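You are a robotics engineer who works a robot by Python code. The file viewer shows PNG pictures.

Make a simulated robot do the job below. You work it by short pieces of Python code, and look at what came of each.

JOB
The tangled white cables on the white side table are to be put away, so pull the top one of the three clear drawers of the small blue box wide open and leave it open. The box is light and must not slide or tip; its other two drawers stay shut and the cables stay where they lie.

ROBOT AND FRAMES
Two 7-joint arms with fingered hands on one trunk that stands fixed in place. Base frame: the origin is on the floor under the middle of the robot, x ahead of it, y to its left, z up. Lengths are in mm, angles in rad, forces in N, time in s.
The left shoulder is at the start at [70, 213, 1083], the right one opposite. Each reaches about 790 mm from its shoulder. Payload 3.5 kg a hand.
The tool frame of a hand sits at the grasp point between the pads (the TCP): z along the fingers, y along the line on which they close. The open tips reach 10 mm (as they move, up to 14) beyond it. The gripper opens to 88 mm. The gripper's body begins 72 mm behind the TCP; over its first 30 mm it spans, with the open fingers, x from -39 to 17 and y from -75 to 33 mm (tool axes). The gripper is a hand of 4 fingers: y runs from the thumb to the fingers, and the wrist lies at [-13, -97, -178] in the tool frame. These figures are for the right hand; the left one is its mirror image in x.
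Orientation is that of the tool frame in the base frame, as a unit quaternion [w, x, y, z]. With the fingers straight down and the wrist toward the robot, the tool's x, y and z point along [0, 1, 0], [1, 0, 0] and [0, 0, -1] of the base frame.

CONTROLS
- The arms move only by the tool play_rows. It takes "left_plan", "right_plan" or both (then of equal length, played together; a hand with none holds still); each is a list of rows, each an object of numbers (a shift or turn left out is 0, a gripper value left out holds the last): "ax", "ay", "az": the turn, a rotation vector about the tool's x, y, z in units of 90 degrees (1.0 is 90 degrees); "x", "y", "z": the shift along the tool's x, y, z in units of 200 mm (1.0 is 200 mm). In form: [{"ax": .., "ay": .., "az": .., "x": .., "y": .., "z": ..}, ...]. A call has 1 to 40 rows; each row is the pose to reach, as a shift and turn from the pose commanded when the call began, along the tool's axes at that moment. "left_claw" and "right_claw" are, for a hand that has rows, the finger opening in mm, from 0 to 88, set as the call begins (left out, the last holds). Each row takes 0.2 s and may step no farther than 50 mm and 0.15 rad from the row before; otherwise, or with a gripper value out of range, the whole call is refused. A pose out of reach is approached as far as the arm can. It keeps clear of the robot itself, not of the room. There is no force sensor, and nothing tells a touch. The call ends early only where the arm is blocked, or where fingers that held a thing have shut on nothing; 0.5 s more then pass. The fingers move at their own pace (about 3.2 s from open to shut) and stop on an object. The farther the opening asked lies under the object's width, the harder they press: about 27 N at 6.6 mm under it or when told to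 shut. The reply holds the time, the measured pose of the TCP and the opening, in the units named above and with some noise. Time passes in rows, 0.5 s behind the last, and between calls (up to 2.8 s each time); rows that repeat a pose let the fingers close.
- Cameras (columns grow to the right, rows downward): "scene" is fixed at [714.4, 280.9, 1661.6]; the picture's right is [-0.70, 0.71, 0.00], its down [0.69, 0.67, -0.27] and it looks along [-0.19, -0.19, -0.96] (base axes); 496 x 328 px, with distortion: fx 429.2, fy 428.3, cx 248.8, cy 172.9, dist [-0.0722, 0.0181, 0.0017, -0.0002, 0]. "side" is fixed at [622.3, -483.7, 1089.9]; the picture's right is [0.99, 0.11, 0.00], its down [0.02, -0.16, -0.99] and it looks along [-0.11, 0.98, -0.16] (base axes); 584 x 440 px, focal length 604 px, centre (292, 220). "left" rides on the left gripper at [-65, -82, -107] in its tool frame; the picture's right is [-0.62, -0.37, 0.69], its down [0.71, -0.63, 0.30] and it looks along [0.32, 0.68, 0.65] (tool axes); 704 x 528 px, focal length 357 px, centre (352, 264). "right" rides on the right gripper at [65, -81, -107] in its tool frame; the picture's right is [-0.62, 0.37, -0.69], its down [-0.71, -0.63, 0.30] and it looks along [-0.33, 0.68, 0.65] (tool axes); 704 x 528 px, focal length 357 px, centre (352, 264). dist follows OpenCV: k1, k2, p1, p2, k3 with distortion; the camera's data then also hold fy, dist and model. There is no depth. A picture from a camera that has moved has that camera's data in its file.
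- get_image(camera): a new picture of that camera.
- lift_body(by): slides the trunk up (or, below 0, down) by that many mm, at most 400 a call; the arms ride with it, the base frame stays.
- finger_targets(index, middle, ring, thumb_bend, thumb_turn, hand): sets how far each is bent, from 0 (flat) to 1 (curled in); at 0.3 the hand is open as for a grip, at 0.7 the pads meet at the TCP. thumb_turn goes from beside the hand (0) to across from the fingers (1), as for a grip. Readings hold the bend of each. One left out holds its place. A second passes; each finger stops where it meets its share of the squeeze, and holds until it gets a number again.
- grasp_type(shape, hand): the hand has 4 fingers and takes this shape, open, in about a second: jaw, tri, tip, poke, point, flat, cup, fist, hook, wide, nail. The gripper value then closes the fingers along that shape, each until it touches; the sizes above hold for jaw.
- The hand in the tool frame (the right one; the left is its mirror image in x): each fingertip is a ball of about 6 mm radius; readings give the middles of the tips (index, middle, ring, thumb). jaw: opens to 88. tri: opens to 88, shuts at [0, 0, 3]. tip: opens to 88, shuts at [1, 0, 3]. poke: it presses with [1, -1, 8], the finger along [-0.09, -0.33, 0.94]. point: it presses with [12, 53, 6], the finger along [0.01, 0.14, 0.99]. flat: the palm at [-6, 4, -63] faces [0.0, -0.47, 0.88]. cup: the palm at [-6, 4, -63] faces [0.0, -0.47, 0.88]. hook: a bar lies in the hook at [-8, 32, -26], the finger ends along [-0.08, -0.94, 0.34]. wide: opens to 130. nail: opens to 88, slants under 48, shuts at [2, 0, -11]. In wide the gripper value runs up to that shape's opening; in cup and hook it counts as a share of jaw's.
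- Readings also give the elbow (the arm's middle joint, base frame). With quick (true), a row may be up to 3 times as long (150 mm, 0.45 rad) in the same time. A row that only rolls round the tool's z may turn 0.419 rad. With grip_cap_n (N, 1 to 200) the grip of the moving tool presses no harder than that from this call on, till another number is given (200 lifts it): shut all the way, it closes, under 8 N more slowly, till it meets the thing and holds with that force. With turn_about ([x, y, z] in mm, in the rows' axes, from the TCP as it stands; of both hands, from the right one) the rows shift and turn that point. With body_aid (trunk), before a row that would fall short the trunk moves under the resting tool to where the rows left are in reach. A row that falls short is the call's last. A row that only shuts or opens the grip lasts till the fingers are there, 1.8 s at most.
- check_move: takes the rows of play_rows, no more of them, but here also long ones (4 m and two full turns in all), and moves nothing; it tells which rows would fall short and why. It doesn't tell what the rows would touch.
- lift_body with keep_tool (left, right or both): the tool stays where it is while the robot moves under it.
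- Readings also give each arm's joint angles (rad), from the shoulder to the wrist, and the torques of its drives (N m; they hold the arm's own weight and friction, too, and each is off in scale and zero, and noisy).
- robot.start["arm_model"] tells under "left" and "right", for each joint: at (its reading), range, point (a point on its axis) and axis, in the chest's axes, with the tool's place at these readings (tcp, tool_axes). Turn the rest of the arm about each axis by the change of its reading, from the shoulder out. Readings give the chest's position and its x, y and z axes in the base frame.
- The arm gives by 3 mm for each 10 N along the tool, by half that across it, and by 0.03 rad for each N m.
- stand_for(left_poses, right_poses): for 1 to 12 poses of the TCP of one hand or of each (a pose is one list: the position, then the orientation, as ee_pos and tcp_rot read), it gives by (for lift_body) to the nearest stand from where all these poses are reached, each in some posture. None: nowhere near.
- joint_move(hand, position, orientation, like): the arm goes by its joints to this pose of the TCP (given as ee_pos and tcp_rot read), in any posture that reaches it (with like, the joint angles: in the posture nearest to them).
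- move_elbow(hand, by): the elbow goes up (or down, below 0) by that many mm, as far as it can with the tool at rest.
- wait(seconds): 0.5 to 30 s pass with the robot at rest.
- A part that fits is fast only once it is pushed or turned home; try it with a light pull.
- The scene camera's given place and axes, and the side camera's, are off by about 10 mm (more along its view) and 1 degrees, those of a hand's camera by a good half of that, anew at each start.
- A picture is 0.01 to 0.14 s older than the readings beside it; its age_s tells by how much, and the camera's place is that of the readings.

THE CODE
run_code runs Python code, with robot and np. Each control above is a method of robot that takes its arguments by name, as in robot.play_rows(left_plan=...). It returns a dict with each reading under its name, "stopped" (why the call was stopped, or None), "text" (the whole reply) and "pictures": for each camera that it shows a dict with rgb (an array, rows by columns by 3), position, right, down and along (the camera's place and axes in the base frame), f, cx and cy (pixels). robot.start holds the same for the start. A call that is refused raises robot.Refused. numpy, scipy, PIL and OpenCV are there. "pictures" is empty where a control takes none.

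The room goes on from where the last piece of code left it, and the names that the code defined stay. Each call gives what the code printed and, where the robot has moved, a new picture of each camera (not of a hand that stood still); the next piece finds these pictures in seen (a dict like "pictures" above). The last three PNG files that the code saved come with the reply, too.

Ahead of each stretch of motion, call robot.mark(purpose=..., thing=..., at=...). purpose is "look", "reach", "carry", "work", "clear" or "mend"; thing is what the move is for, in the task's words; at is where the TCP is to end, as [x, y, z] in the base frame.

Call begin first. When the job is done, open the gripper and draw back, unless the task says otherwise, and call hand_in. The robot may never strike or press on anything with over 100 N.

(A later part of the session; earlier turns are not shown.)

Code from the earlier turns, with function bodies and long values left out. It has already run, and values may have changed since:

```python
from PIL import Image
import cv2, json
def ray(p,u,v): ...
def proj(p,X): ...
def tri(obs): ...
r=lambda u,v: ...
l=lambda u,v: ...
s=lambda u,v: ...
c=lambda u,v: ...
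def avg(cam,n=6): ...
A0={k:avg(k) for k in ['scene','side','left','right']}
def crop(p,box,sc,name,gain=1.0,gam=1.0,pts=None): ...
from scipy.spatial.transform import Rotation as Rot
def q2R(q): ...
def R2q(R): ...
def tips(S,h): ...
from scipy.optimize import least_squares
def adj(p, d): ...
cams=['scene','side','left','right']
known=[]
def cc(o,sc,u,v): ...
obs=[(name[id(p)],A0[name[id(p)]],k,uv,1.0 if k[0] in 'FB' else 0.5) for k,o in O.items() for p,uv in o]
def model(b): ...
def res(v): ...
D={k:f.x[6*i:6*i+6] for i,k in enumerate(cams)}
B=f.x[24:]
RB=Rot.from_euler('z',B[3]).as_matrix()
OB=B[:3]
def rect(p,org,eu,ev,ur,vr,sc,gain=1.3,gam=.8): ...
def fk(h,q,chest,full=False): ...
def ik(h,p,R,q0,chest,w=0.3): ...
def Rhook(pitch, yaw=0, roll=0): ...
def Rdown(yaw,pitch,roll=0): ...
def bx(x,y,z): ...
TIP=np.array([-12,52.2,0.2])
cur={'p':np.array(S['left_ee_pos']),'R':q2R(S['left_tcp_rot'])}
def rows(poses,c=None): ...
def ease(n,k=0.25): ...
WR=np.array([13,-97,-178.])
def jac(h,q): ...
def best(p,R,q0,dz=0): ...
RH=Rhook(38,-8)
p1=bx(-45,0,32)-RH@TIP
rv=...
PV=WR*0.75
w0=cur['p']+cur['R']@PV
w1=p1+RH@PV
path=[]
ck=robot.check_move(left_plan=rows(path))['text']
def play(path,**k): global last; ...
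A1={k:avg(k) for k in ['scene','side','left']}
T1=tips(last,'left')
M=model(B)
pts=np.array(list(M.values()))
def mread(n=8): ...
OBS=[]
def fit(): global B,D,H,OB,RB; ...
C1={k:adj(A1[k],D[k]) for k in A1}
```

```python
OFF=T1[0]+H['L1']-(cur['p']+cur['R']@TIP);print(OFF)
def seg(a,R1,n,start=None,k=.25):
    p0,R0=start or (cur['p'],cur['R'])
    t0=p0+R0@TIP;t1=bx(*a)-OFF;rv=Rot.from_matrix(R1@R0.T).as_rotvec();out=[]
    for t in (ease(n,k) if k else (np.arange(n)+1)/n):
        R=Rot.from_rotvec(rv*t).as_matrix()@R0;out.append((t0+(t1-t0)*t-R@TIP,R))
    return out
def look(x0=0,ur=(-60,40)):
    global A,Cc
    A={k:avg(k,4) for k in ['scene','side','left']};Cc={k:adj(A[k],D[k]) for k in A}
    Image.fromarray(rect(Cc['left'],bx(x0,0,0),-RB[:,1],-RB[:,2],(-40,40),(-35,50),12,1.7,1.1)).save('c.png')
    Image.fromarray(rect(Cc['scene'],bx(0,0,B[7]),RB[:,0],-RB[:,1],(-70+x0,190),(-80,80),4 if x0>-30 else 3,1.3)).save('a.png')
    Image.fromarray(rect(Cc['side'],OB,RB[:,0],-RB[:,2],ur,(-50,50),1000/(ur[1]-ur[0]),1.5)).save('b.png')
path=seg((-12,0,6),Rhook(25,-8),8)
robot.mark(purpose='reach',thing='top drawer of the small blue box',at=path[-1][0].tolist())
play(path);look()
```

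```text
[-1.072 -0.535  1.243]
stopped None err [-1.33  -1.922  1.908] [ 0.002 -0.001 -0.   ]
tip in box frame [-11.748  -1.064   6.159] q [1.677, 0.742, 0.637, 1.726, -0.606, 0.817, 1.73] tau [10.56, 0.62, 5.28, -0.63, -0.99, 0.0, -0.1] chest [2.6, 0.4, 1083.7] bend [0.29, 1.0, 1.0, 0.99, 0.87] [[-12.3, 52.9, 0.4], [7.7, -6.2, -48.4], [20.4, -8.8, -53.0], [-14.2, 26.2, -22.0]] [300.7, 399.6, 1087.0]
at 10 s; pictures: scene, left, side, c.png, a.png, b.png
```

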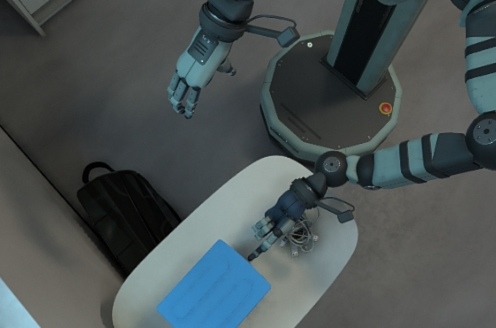

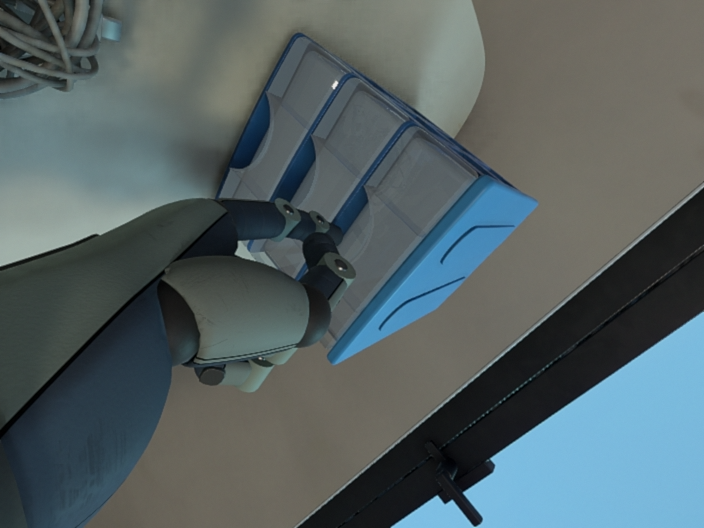

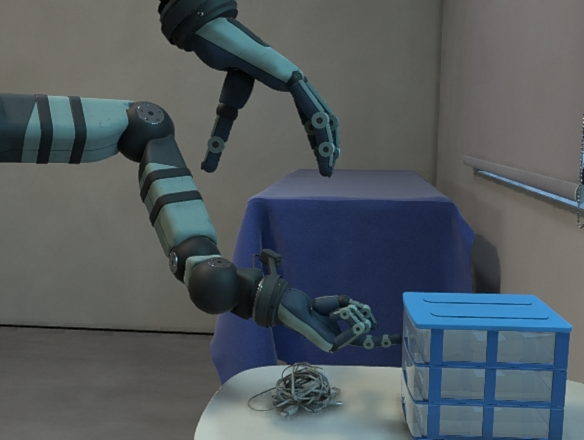

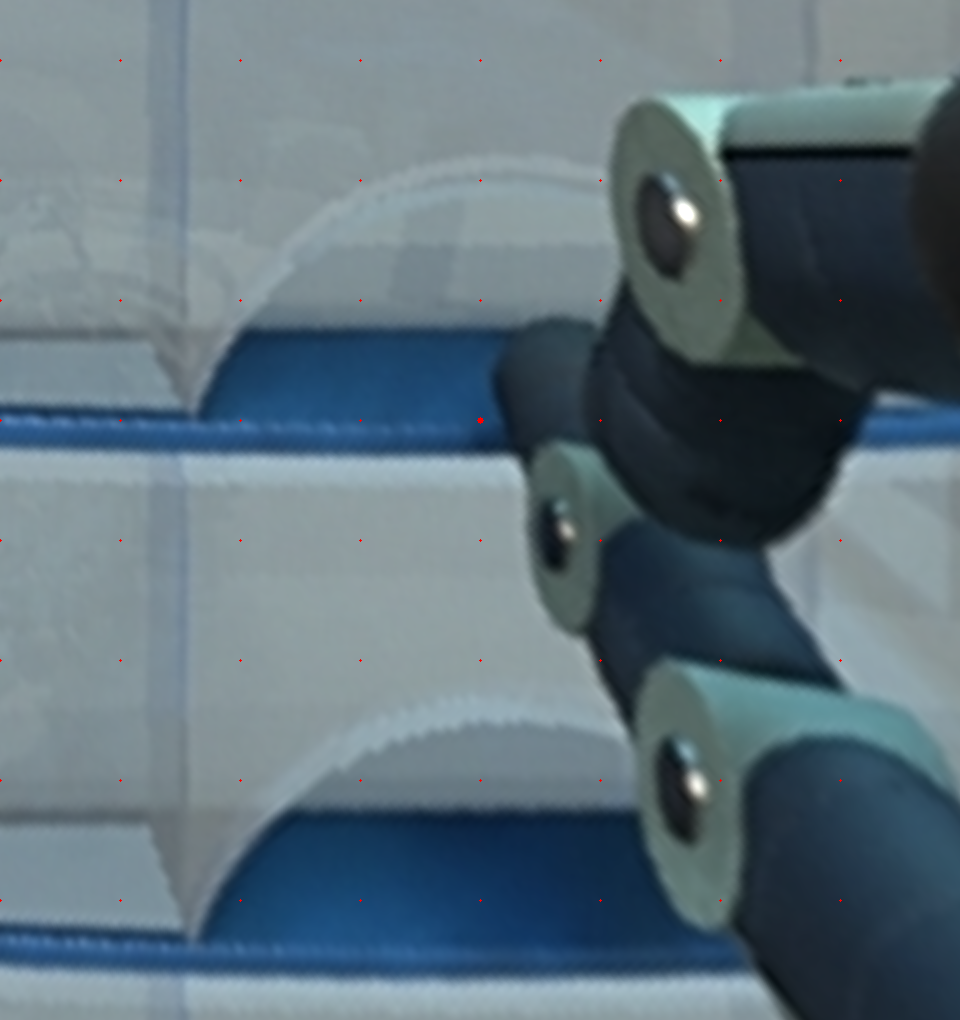

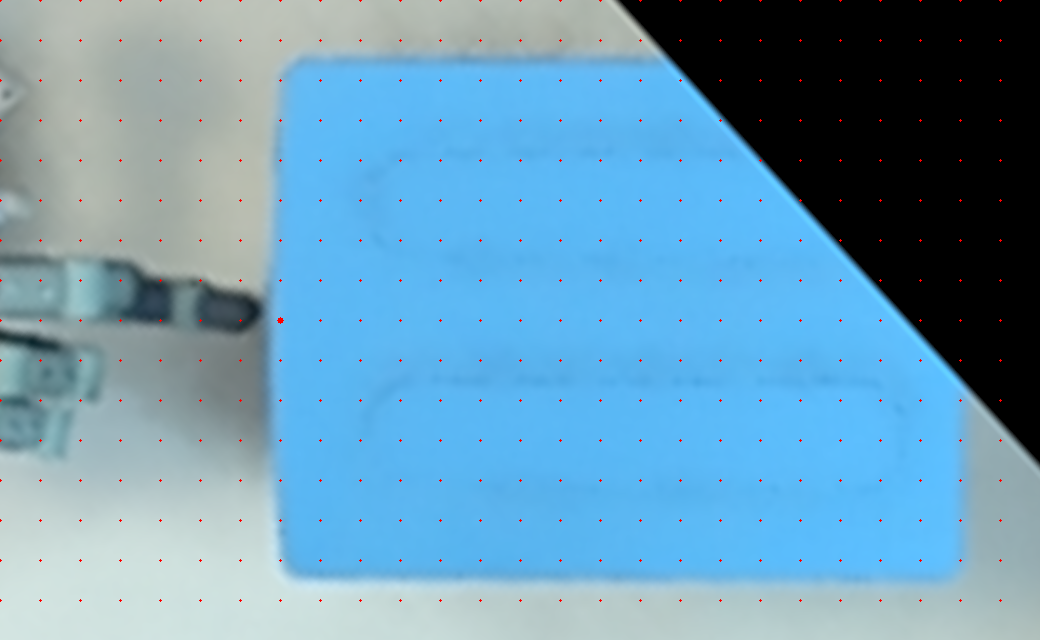

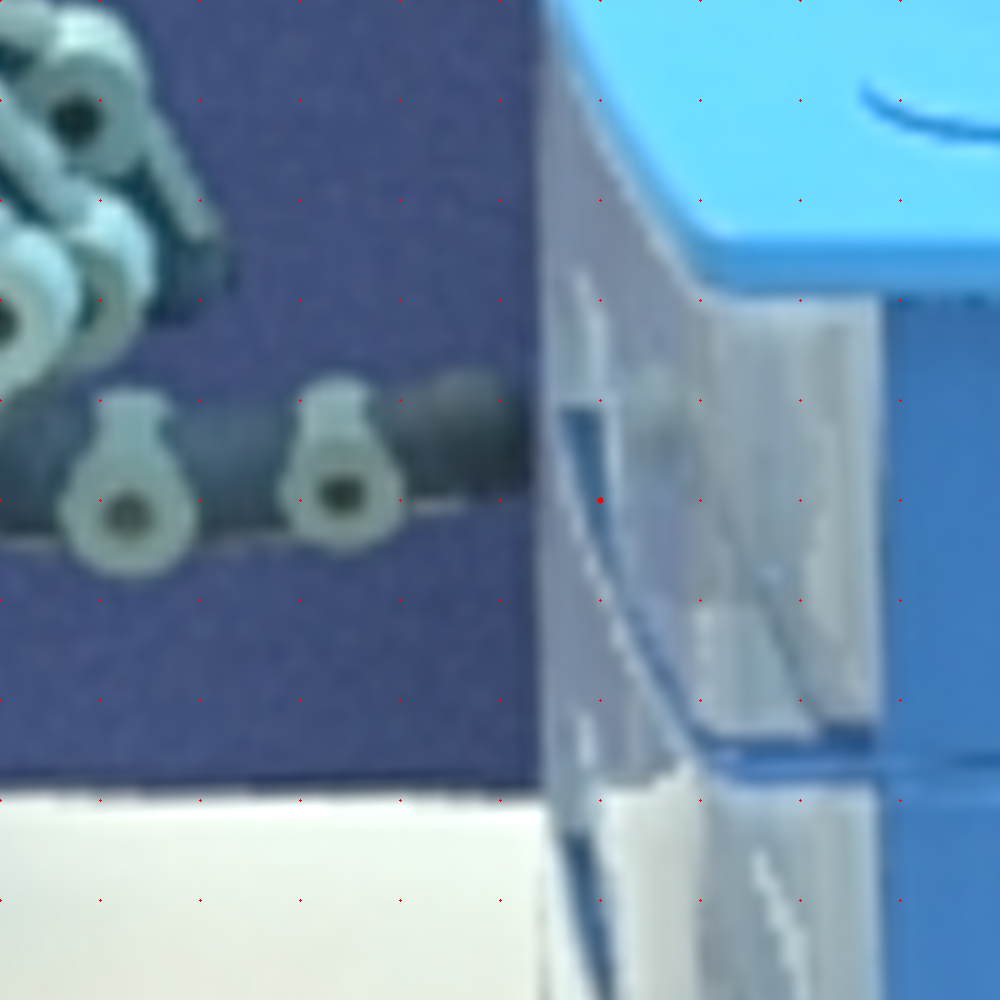

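```python
path=[]
for t in ease(9):
    R=Rhook(25+14*t**1.3,-8);path.append((bx(-12+17.7*t,0,6+6.6*t**2)-OFF-R@TIP,R))
robot.mark(purpose='reach',thing='top drawer of the small blue box',at=path[-1][0].tolist())
play(path);look()
```

```text
stopped None err [-1.5   -4.122  2.592] [ 0.001 -0.002 -0.003]
tip in box frame [ 5.835 -3.409 13.594] q [1.48, 0.604, 0.576, 1.468, -1.091, 0.813, 1.546] tau [10.65, 1.0, 4.38, -1.13, -1.21, 0.02, -0.21] chest [2.6, 0.3, 1083.7] bend [0.29, 1.0, 1.0, 0.99, 0.87] [[-12.3, 52.9, 0.4], [7.7, -6.2, -48.4], [20.4, -8.8, -53.0], [-14.2, 26.2, -22.0]] [320.1, 368.2, 1034.8]
at 12 s; pictures: scene, left, side, c.png, a.png, b.png
```

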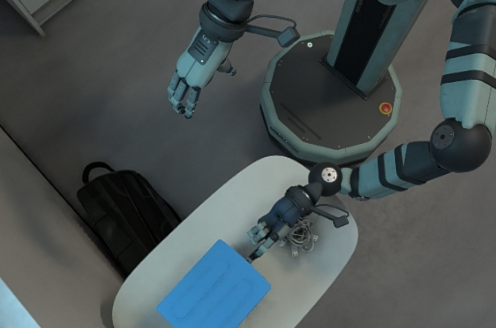

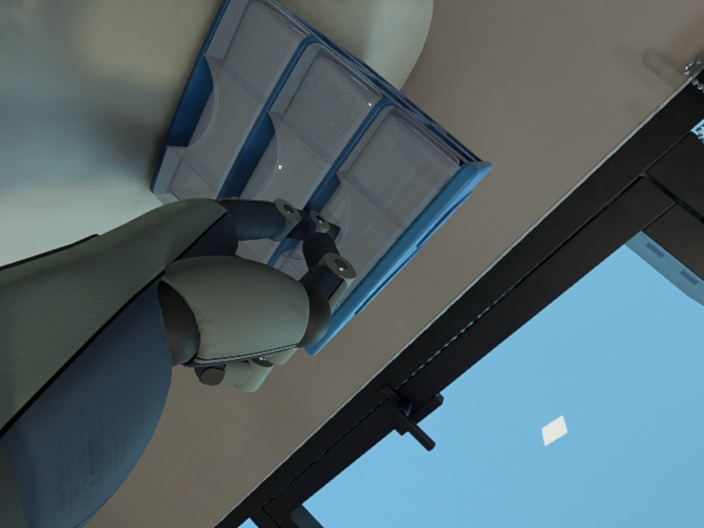

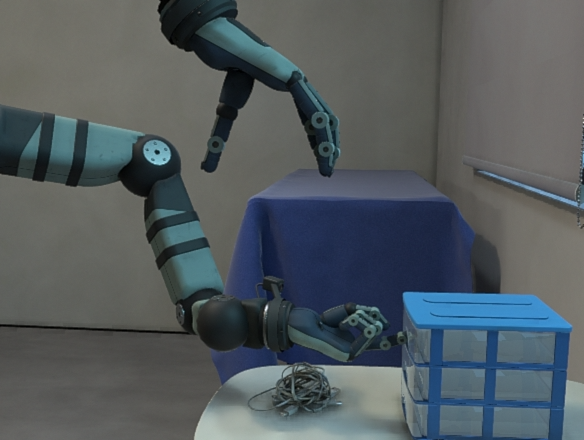

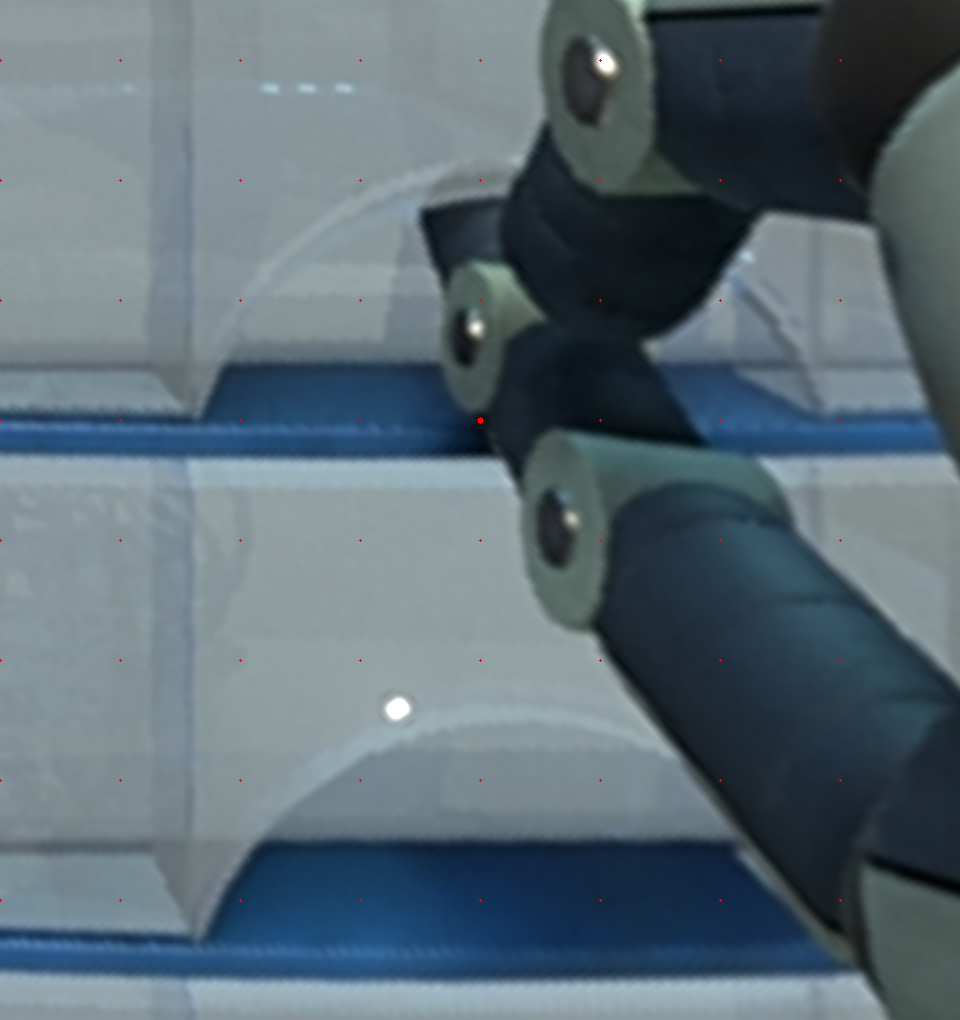

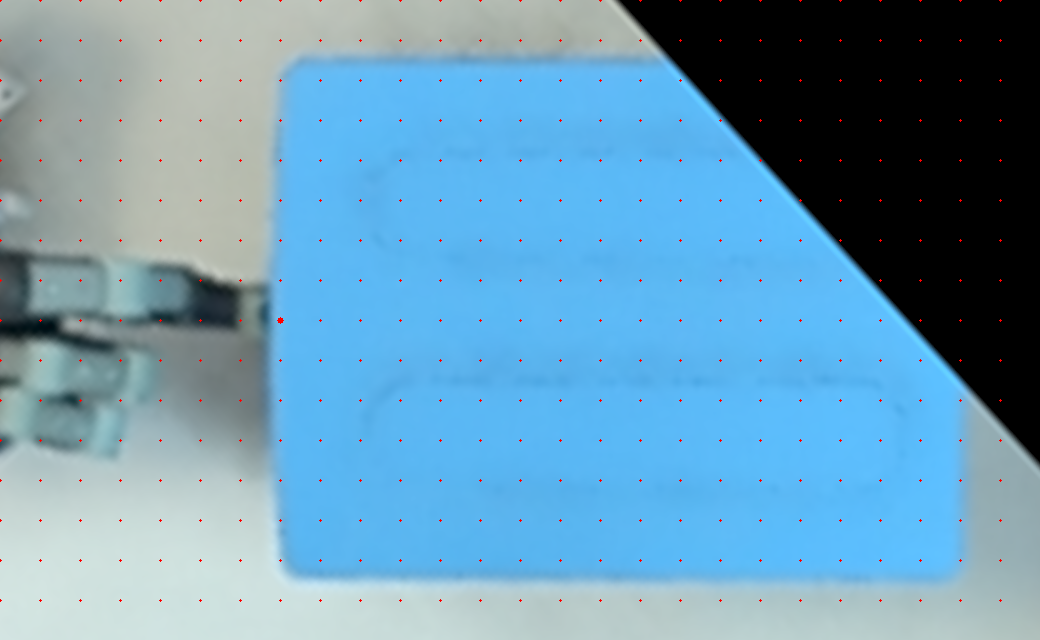

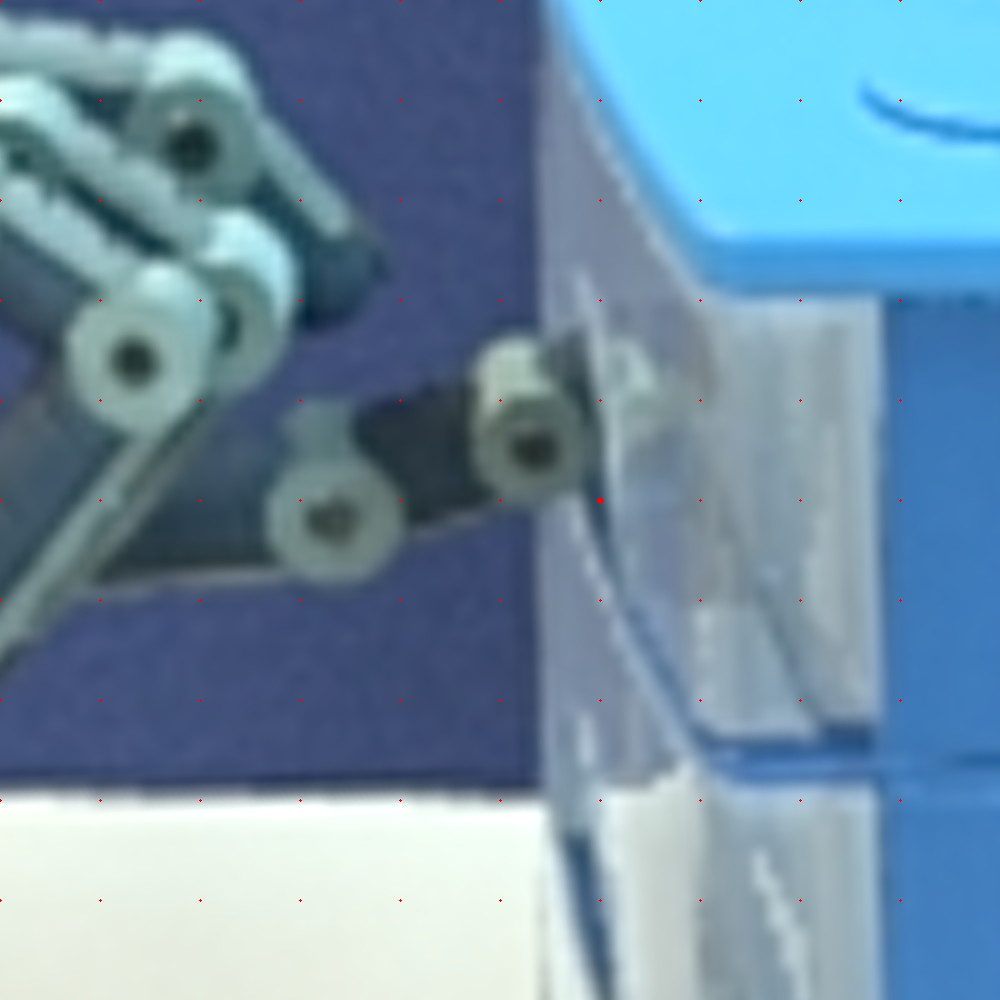

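```python
def shift(k,box):
    x0,y0,x1,y1=box
    def g(p):
        a=np.asarray(p['rgb'],np.float32);return (a[...,2]-a[...,0])[y0:y1,x0:x1].copy()
    w=np.eye(2,3,dtype=np.float32)
    cc_,w=cv2.findTransformECC(g(A0[k]),g(A[k]),w,cv2.MOTION_TRANSLATION,(3,100,1e-6),None,3)
    return w[:,2].round(2)
def boxmove(): print('box px: side front post',shift('side',(428,290,480,380)),'side back',shift('side',(520,285,580,420)),'scene FR',shift('scene',(190,232,226,275)),'scene BR',shift('scene',(148,285,185,326)))
boxmove()
RP=Rhook(39,-8)
p_a=(bx(6.3,0.5,13.4)-OFF-RP@TIP,RP)
path=[p_a]+seg((-24,0.5,13.6),RP,10,start=p_a,k=.35)
robot.mark(purpose='work',thing='top drawer of the small blue box',at=path[-1][0].tolist())
play(path);look(-28,(-90,40));boxmove()
```

```text
box px: side front post [-0.02  0.01] side back [-0.01 -0.  ] scene FR [-0.17  0.15] scene BR [-0.   -0.01]
stopped None err [-1.006 -2.54   2.892] [-0.    -0.001  0.001]
tip in box frame [-24.37   -2.642  13.686] q [1.482, 0.63, 0.532, 1.583, -1.243, 0.836, 1.4] tau [10.01, 0.86, 4.39, -0.74, -1.33, -0.11, -0.24] chest [2.7, 0.4, 1083.7] bend [0.29, 1.0, 1.0, 0.99, 0.87] [[-10.8, 53.3, -1.0], [7.7, -6.2, -48.4], [20.4, -8.8, -53.0], [-14.2, 26.2, -22.0]] [316.0, 372.0, 1036.9]
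box px: side front post [ 0.14 -0.01] side back [ 0.12 -0.1 ] scene FR [-0.12  0.09] scene BR [-0.04  0.03]
at 15 s; pictures: scene, left, side, c.png, a.png, b.png
```

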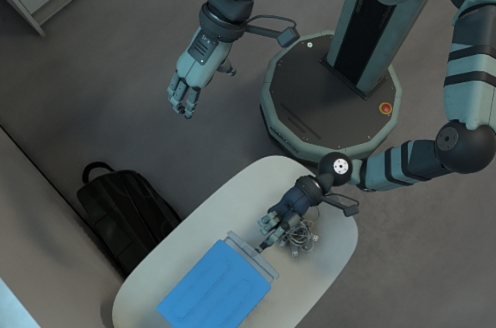

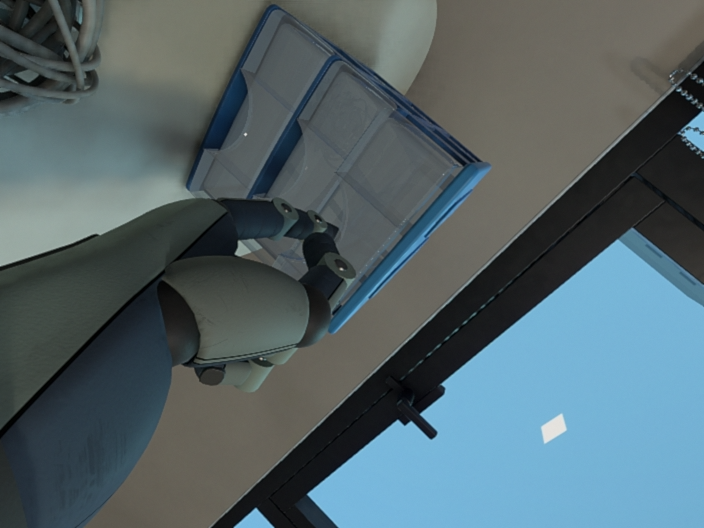

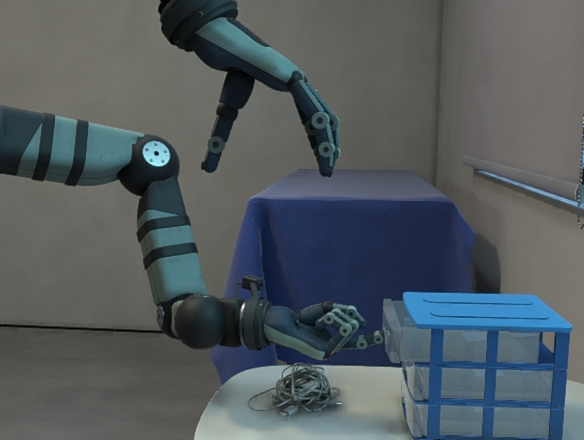

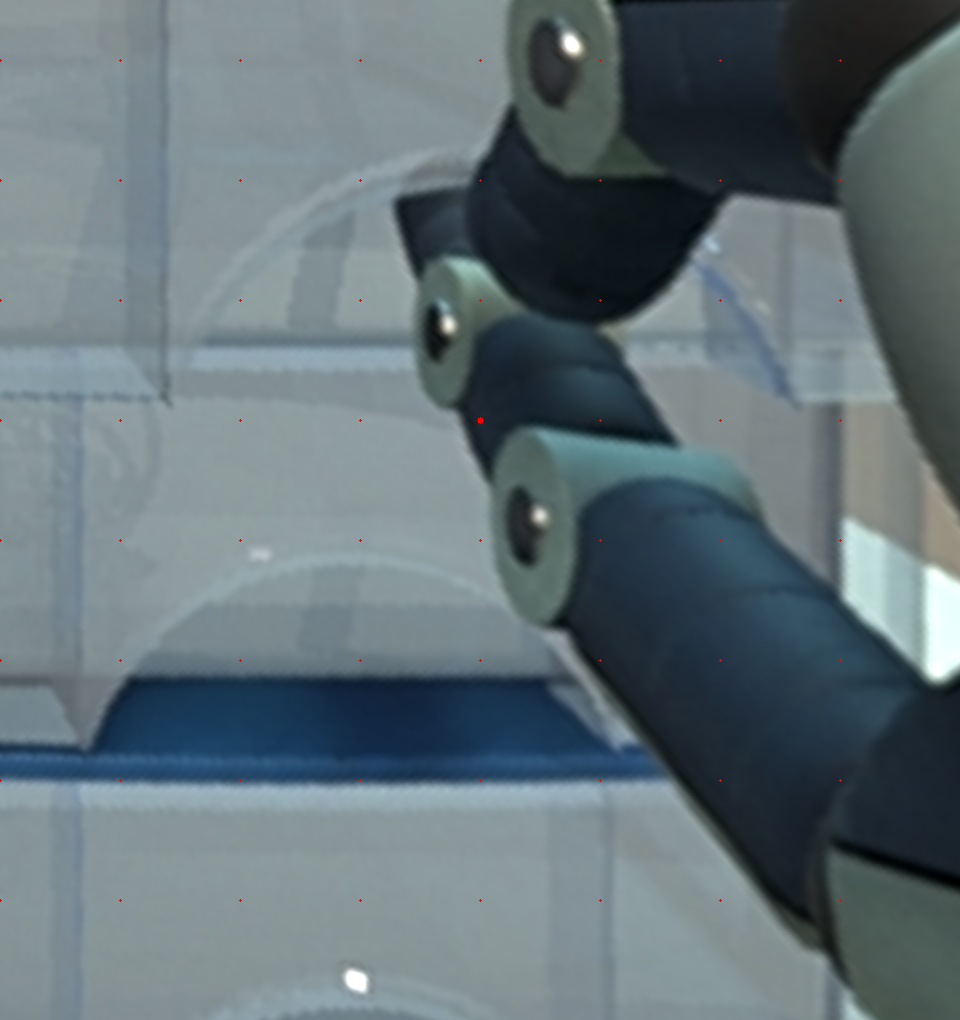

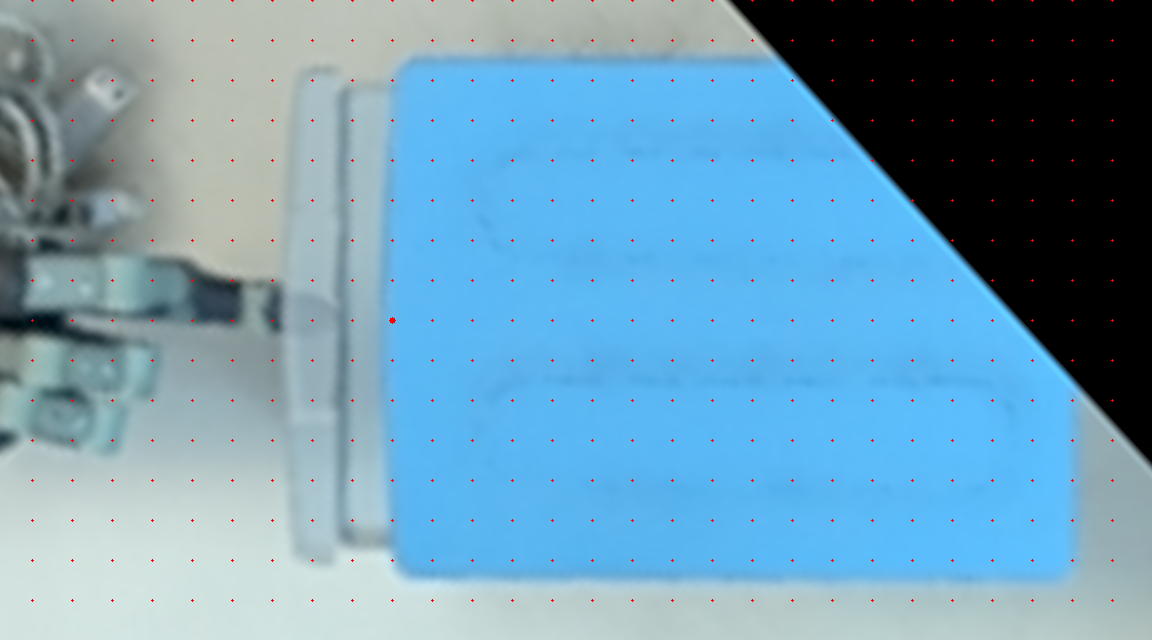

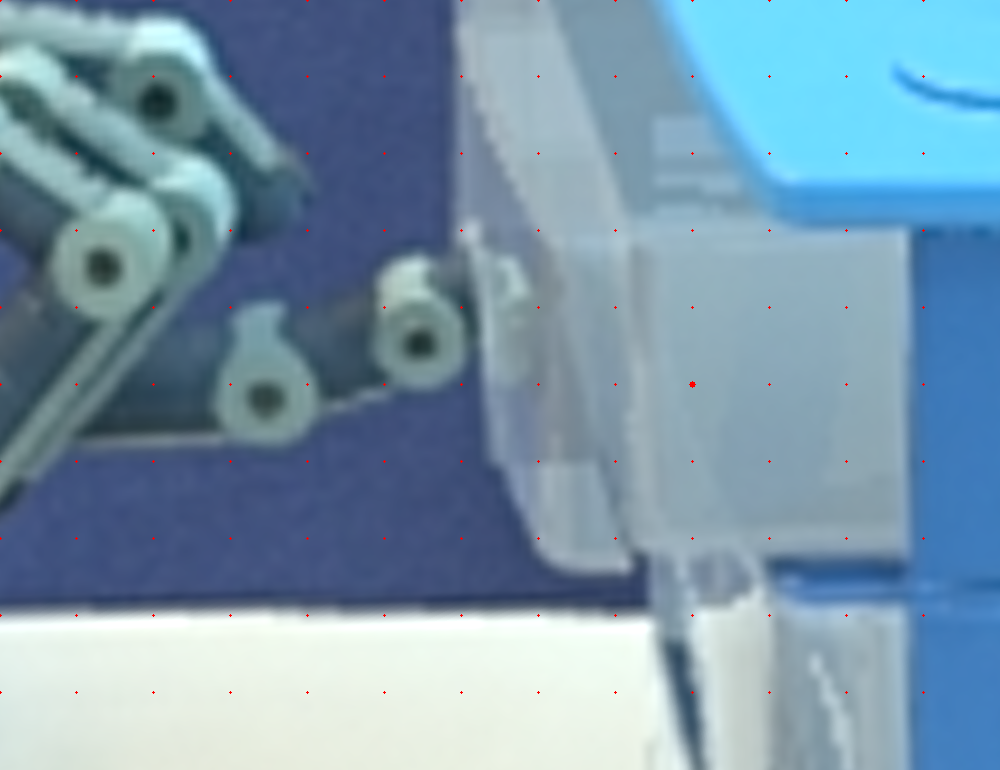

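```python
path=[]
for t in ease(14,.3):
    R=Rhook(39+t,-8-7*t);path.append((bx(-24-58*t,0.5,13.6+0.7*min(1,2.5*t))-OFF-R@TIP,R))
ck=robot.check_move(left_plan=rows(path+[(bx(-125,.5,14)-OFF-Rhook(40,-20)@TIP,Rhook(40,-20))]))['text'];print(ck)
if ck.startswith('every row'):
    robot.mark(purpose='work',thing='top drawer of the small blue box',at=path[-1][0].tolist())
    play(path);look(-85,(-170,40));boxmove()
```

```text
every row is in reach
left fingertips at the last pose, as now bent (base frame): [[561.0, 240.0, 842.0], [485.0, 244.0, 856.0], [476.0, 233.0, 855.0], [531.0, 254.0, 849.0]]
stopped None err [-3.261 -2.899  2.674] [0.002 0.001 0.005]
tip in box frame [-83.727  -1.349  14.735] q [1.302, 0.878, 0.756, 1.812, -1.286, 0.525, 1.096] tau [9.0, 2.7, 4.65, 1.54, -1.24, -0.39, -0.13] chest [2.3, 0.6, 1083.3] bend [0.29, 1.0, 1.0, 0.99, 0.87] [[-12.3, 53.3, 0.0], [7.7, -6.2, -48.4], [20.4, -8.8, -53.0], [-14.2, 26.2, -22.0]] [258.0, 425.8, 1007.7]
box px: side front post [-0.67 -0.06] side back [-0.66 -0.13] scene FR [ 0.21 -0.2 ] scene BR [ 0.25 -0.34]
at 18 s; pictures: scene, left, side, c.png, a.png, b.png
```

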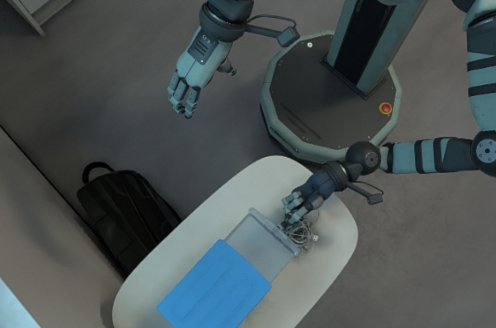

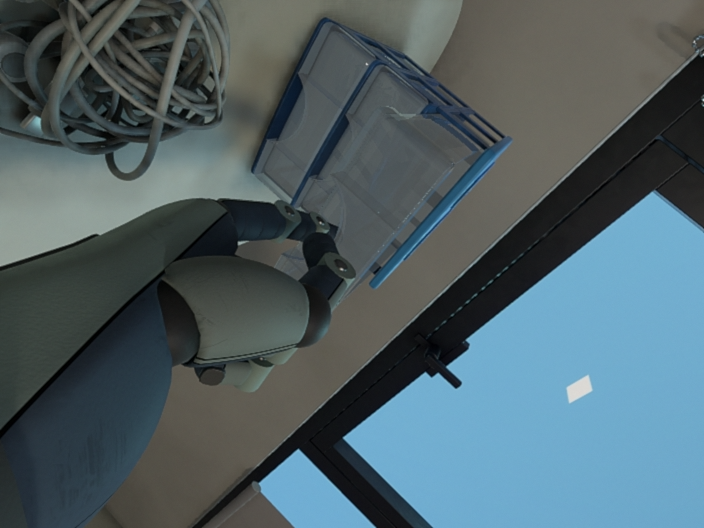

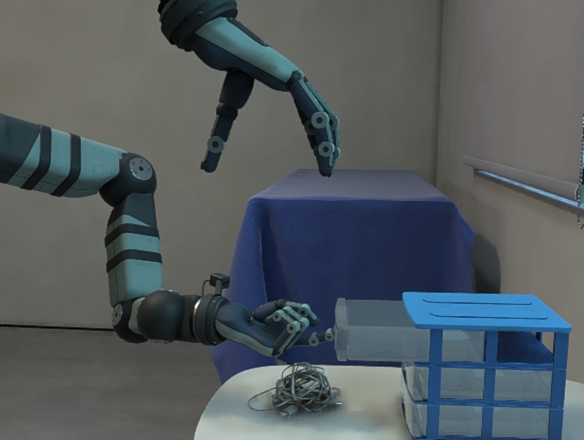

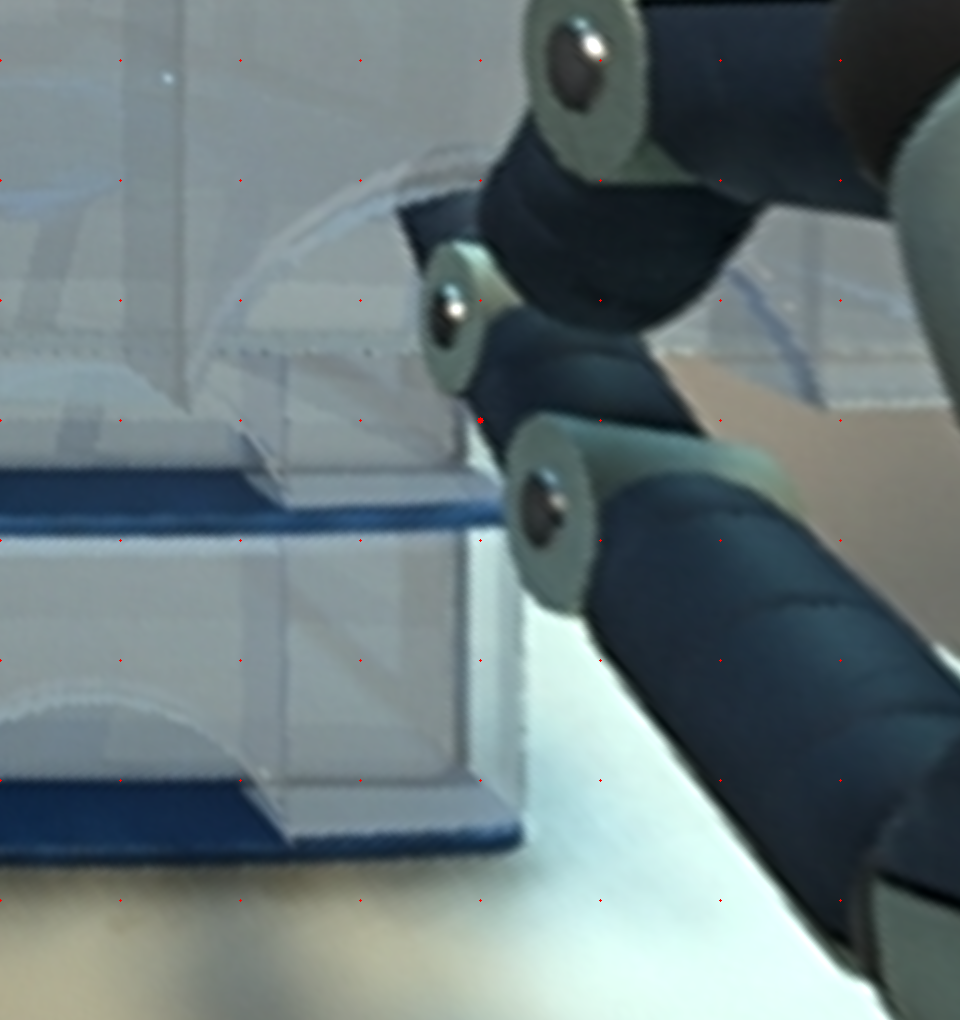

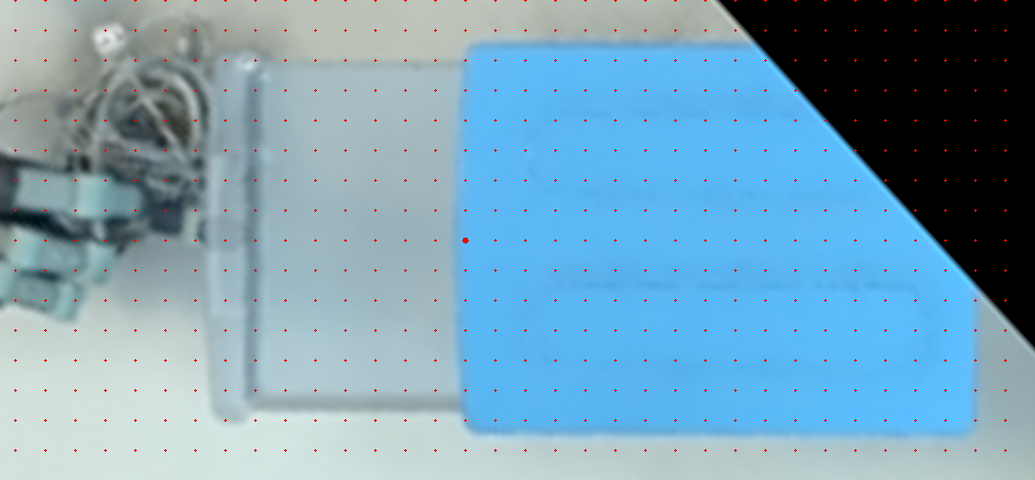

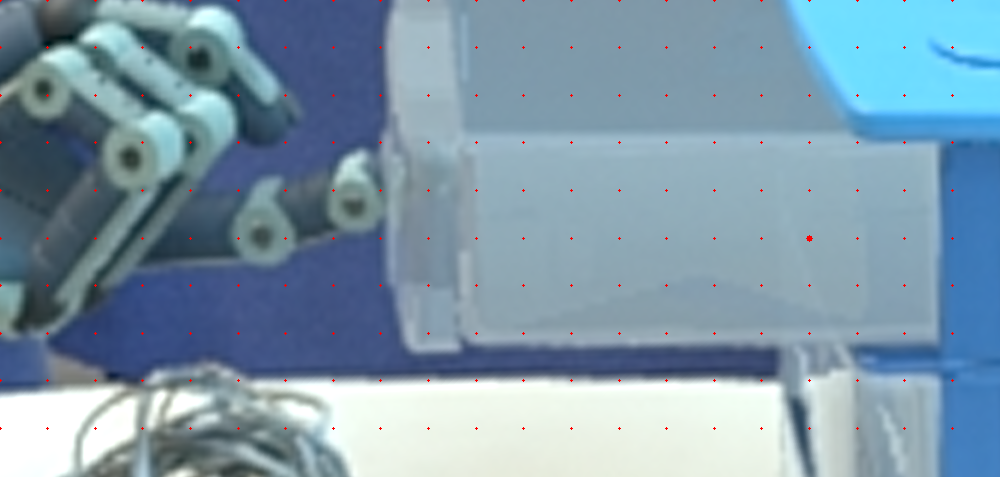

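```python
path=seg((-91,0.3,14.0),Rhook(40,-16),4)
robot.mark(purpose='work',thing='top drawer of the small blue box',at=path[-1][0].tolist())
play(path);look(-96,(-170,40));boxmove()
```

```text
stopped None err [ 0.593 -2.231  2.474] [0.002 0.003 0.004]
tip in box frame [-90.255  -1.987  15.369] q [1.267, 0.92, 0.803, 1.843, -1.26, 0.478, 1.073] tau [8.22, 3.57, 4.67, 1.83, -1.3, -0.38, -0.22] chest [2.3, 0.5, 1083.4] bend [0.3, 1.0, 1.0, 0.99, 0.87] [[-11.1, 51.7, 0.0], [7.7, -6.2, -48.4], [20.4, -8.8, -53.0], [-14.2, 26.2, -22.0]] [249.0, 434.7, 1005.8]
box px: side front post [-0.72 -0.04] side back [-0.73 -0.17] scene FR [ 0.22 -0.31] scene BR [ 0.28 -0.35]
at 20 s; pictures: scene, left, side, c.png, a.png, b.png
```

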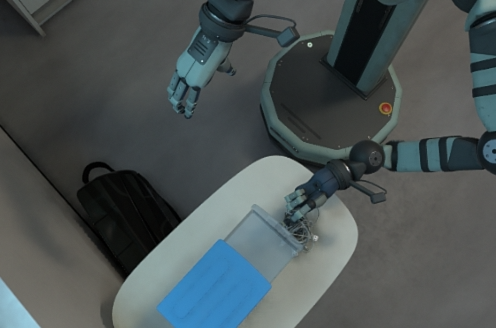

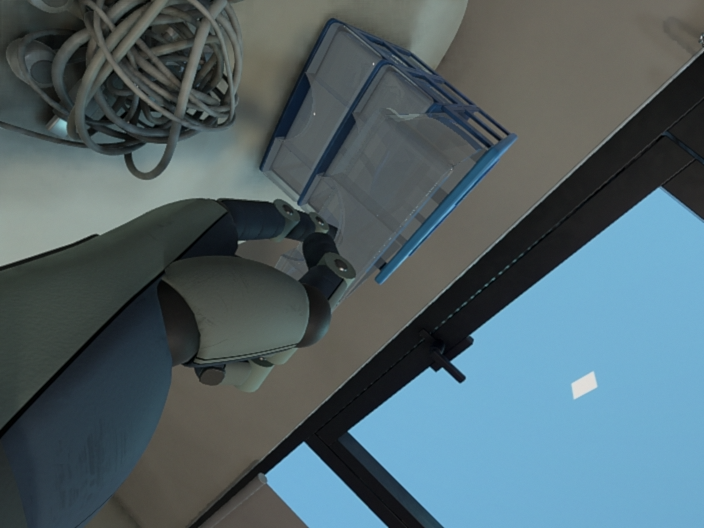

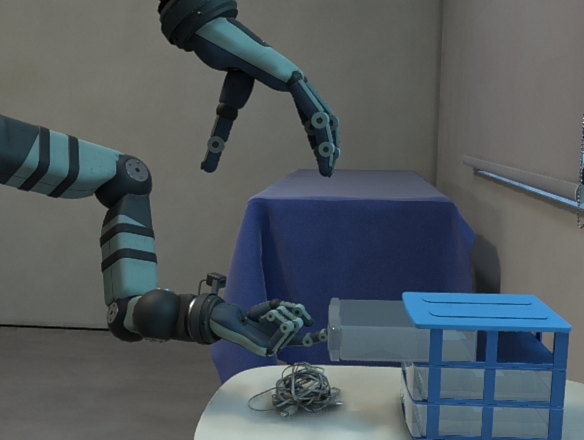

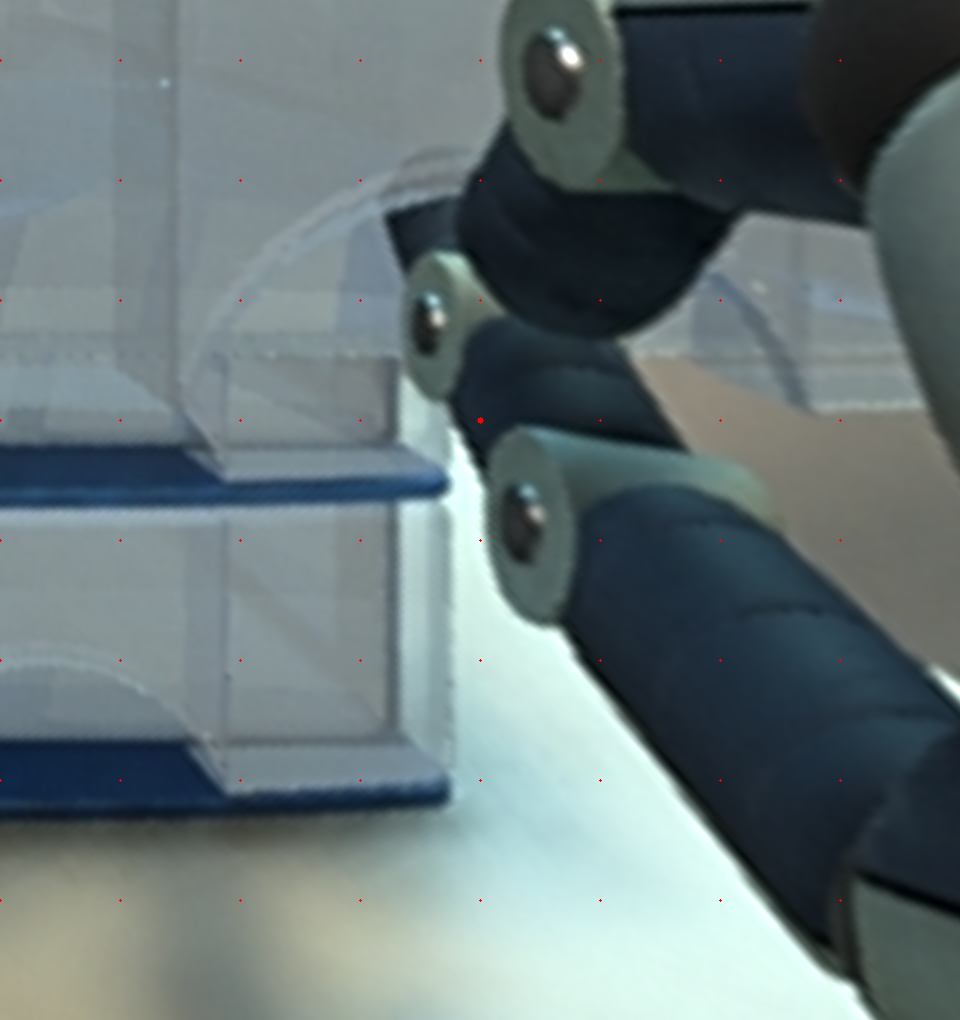

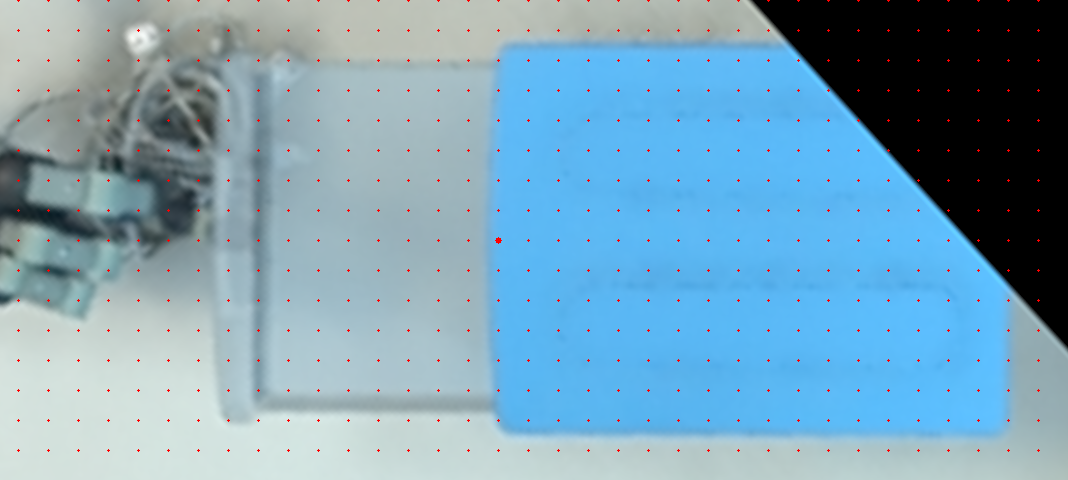

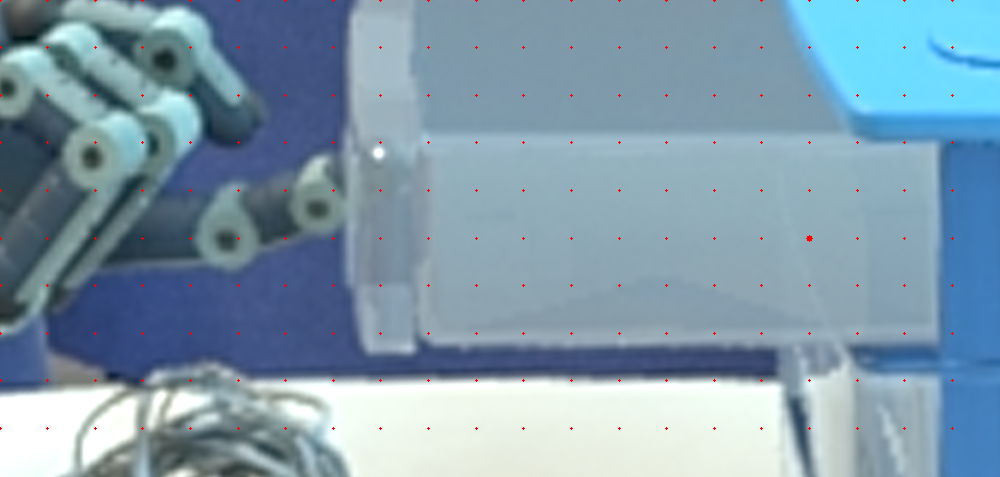

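```python
robot.mark(purpose='work',thing='top drawer of the small blue box',at=(bx(-116,.3,14)-OFF-Rhook(40,-19)@TIP).tolist())
prev=shift('side',(520,360,580,420))[0]
for x,yw in [(-99.5,-17),(-108,-18),(-116,-19)]:
    play(seg((x,0.3,14.0),Rhook(40,yw),3))
    A['side']=avg('side',3);now=shift('side',(520,360,580,420));print(x,now)
    if abs(now[0]-prev)>0.7 or abs(now[1])>0.8: break
    prev=now[0]
look(x-4,(-170,40));boxmove()
```

```text
stopped None err [-1.054 -1.786  3.174] [-0.001  0.003 -0.001]
tip in box frame [-99.508  -1.474  15.793] q [1.271, 0.944, 0.782, 1.874, -1.267, 0.442, 1.059] tau [7.5, 3.78, 4.35, 2.09, -1.28, -0.39, -0.24] chest [2.3, 0.6, 1083.4] bend [0.3, 1.0, 1.0, 0.99, 0.87] [[-11.6, 52.4, 0.4], [7.7, -6.2, -48.4], [20.4, -8.8, -53.0], [-14.2, 26.2, -22.0]] [247.5, 438.4, 1008.1]
-99.5 [-0.95 -0.32]
stopped None err [-2.312 -1.941  2.474] [ 0.001 -0.002 -0.004]
tip in box frame [-110.023   -1.801   14.444] q [1.262, 0.956, 0.77, 1.887, -1.286, 0.41, 1.045] tau [7.64, 2.53, 4.64, 1.84, -1.35, -0.52, -0.22] chest [2.2, 0.6, 1083.4] bend [0.29, 1.0, 1.0, 0.99, 0.87] [[-11.1, 52.5, -0.8], [7.7, -6.2, -48.4], [20.4, -8.8, -53.0], [-14.2, 26.2, -22.0]] [244.1, 442.3, 1005.4]
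-108 [-0.98 -0.27]
stopped None err [-1.181 -1.019  2.274] [-0.001 -0.002 -0.001]
tip in box frame [-116.092   -0.337   15.747] q [1.213, 1.002, 0.836, 1.92, -1.248, 0.365, 1.021] tau [7.64, 3.75, 4.51, 1.89, -1.17, -0.43, -0.16] chest [2.5, 1.9, 1082.5] bend [0.29, 1.0, 1.0, 0.99, 0.87] [[-11.9, 51.7, 0.6], [7.7, -6.2, -48.4], [20.4, -8.8, -53.0], [-14.2, 26.2, -22.0]] [228.2, 449.6, 1001.4]
-116 [-1.13 -0.33]
box px: side front post [-1.11 -0.13] side back [-1.14 -0.24] scene FR [ 0.69 -0.44] scene BR [ 0.4  -0.44]
at 23 s; pictures: scene, left, side, c.png, a.png, b.png
```

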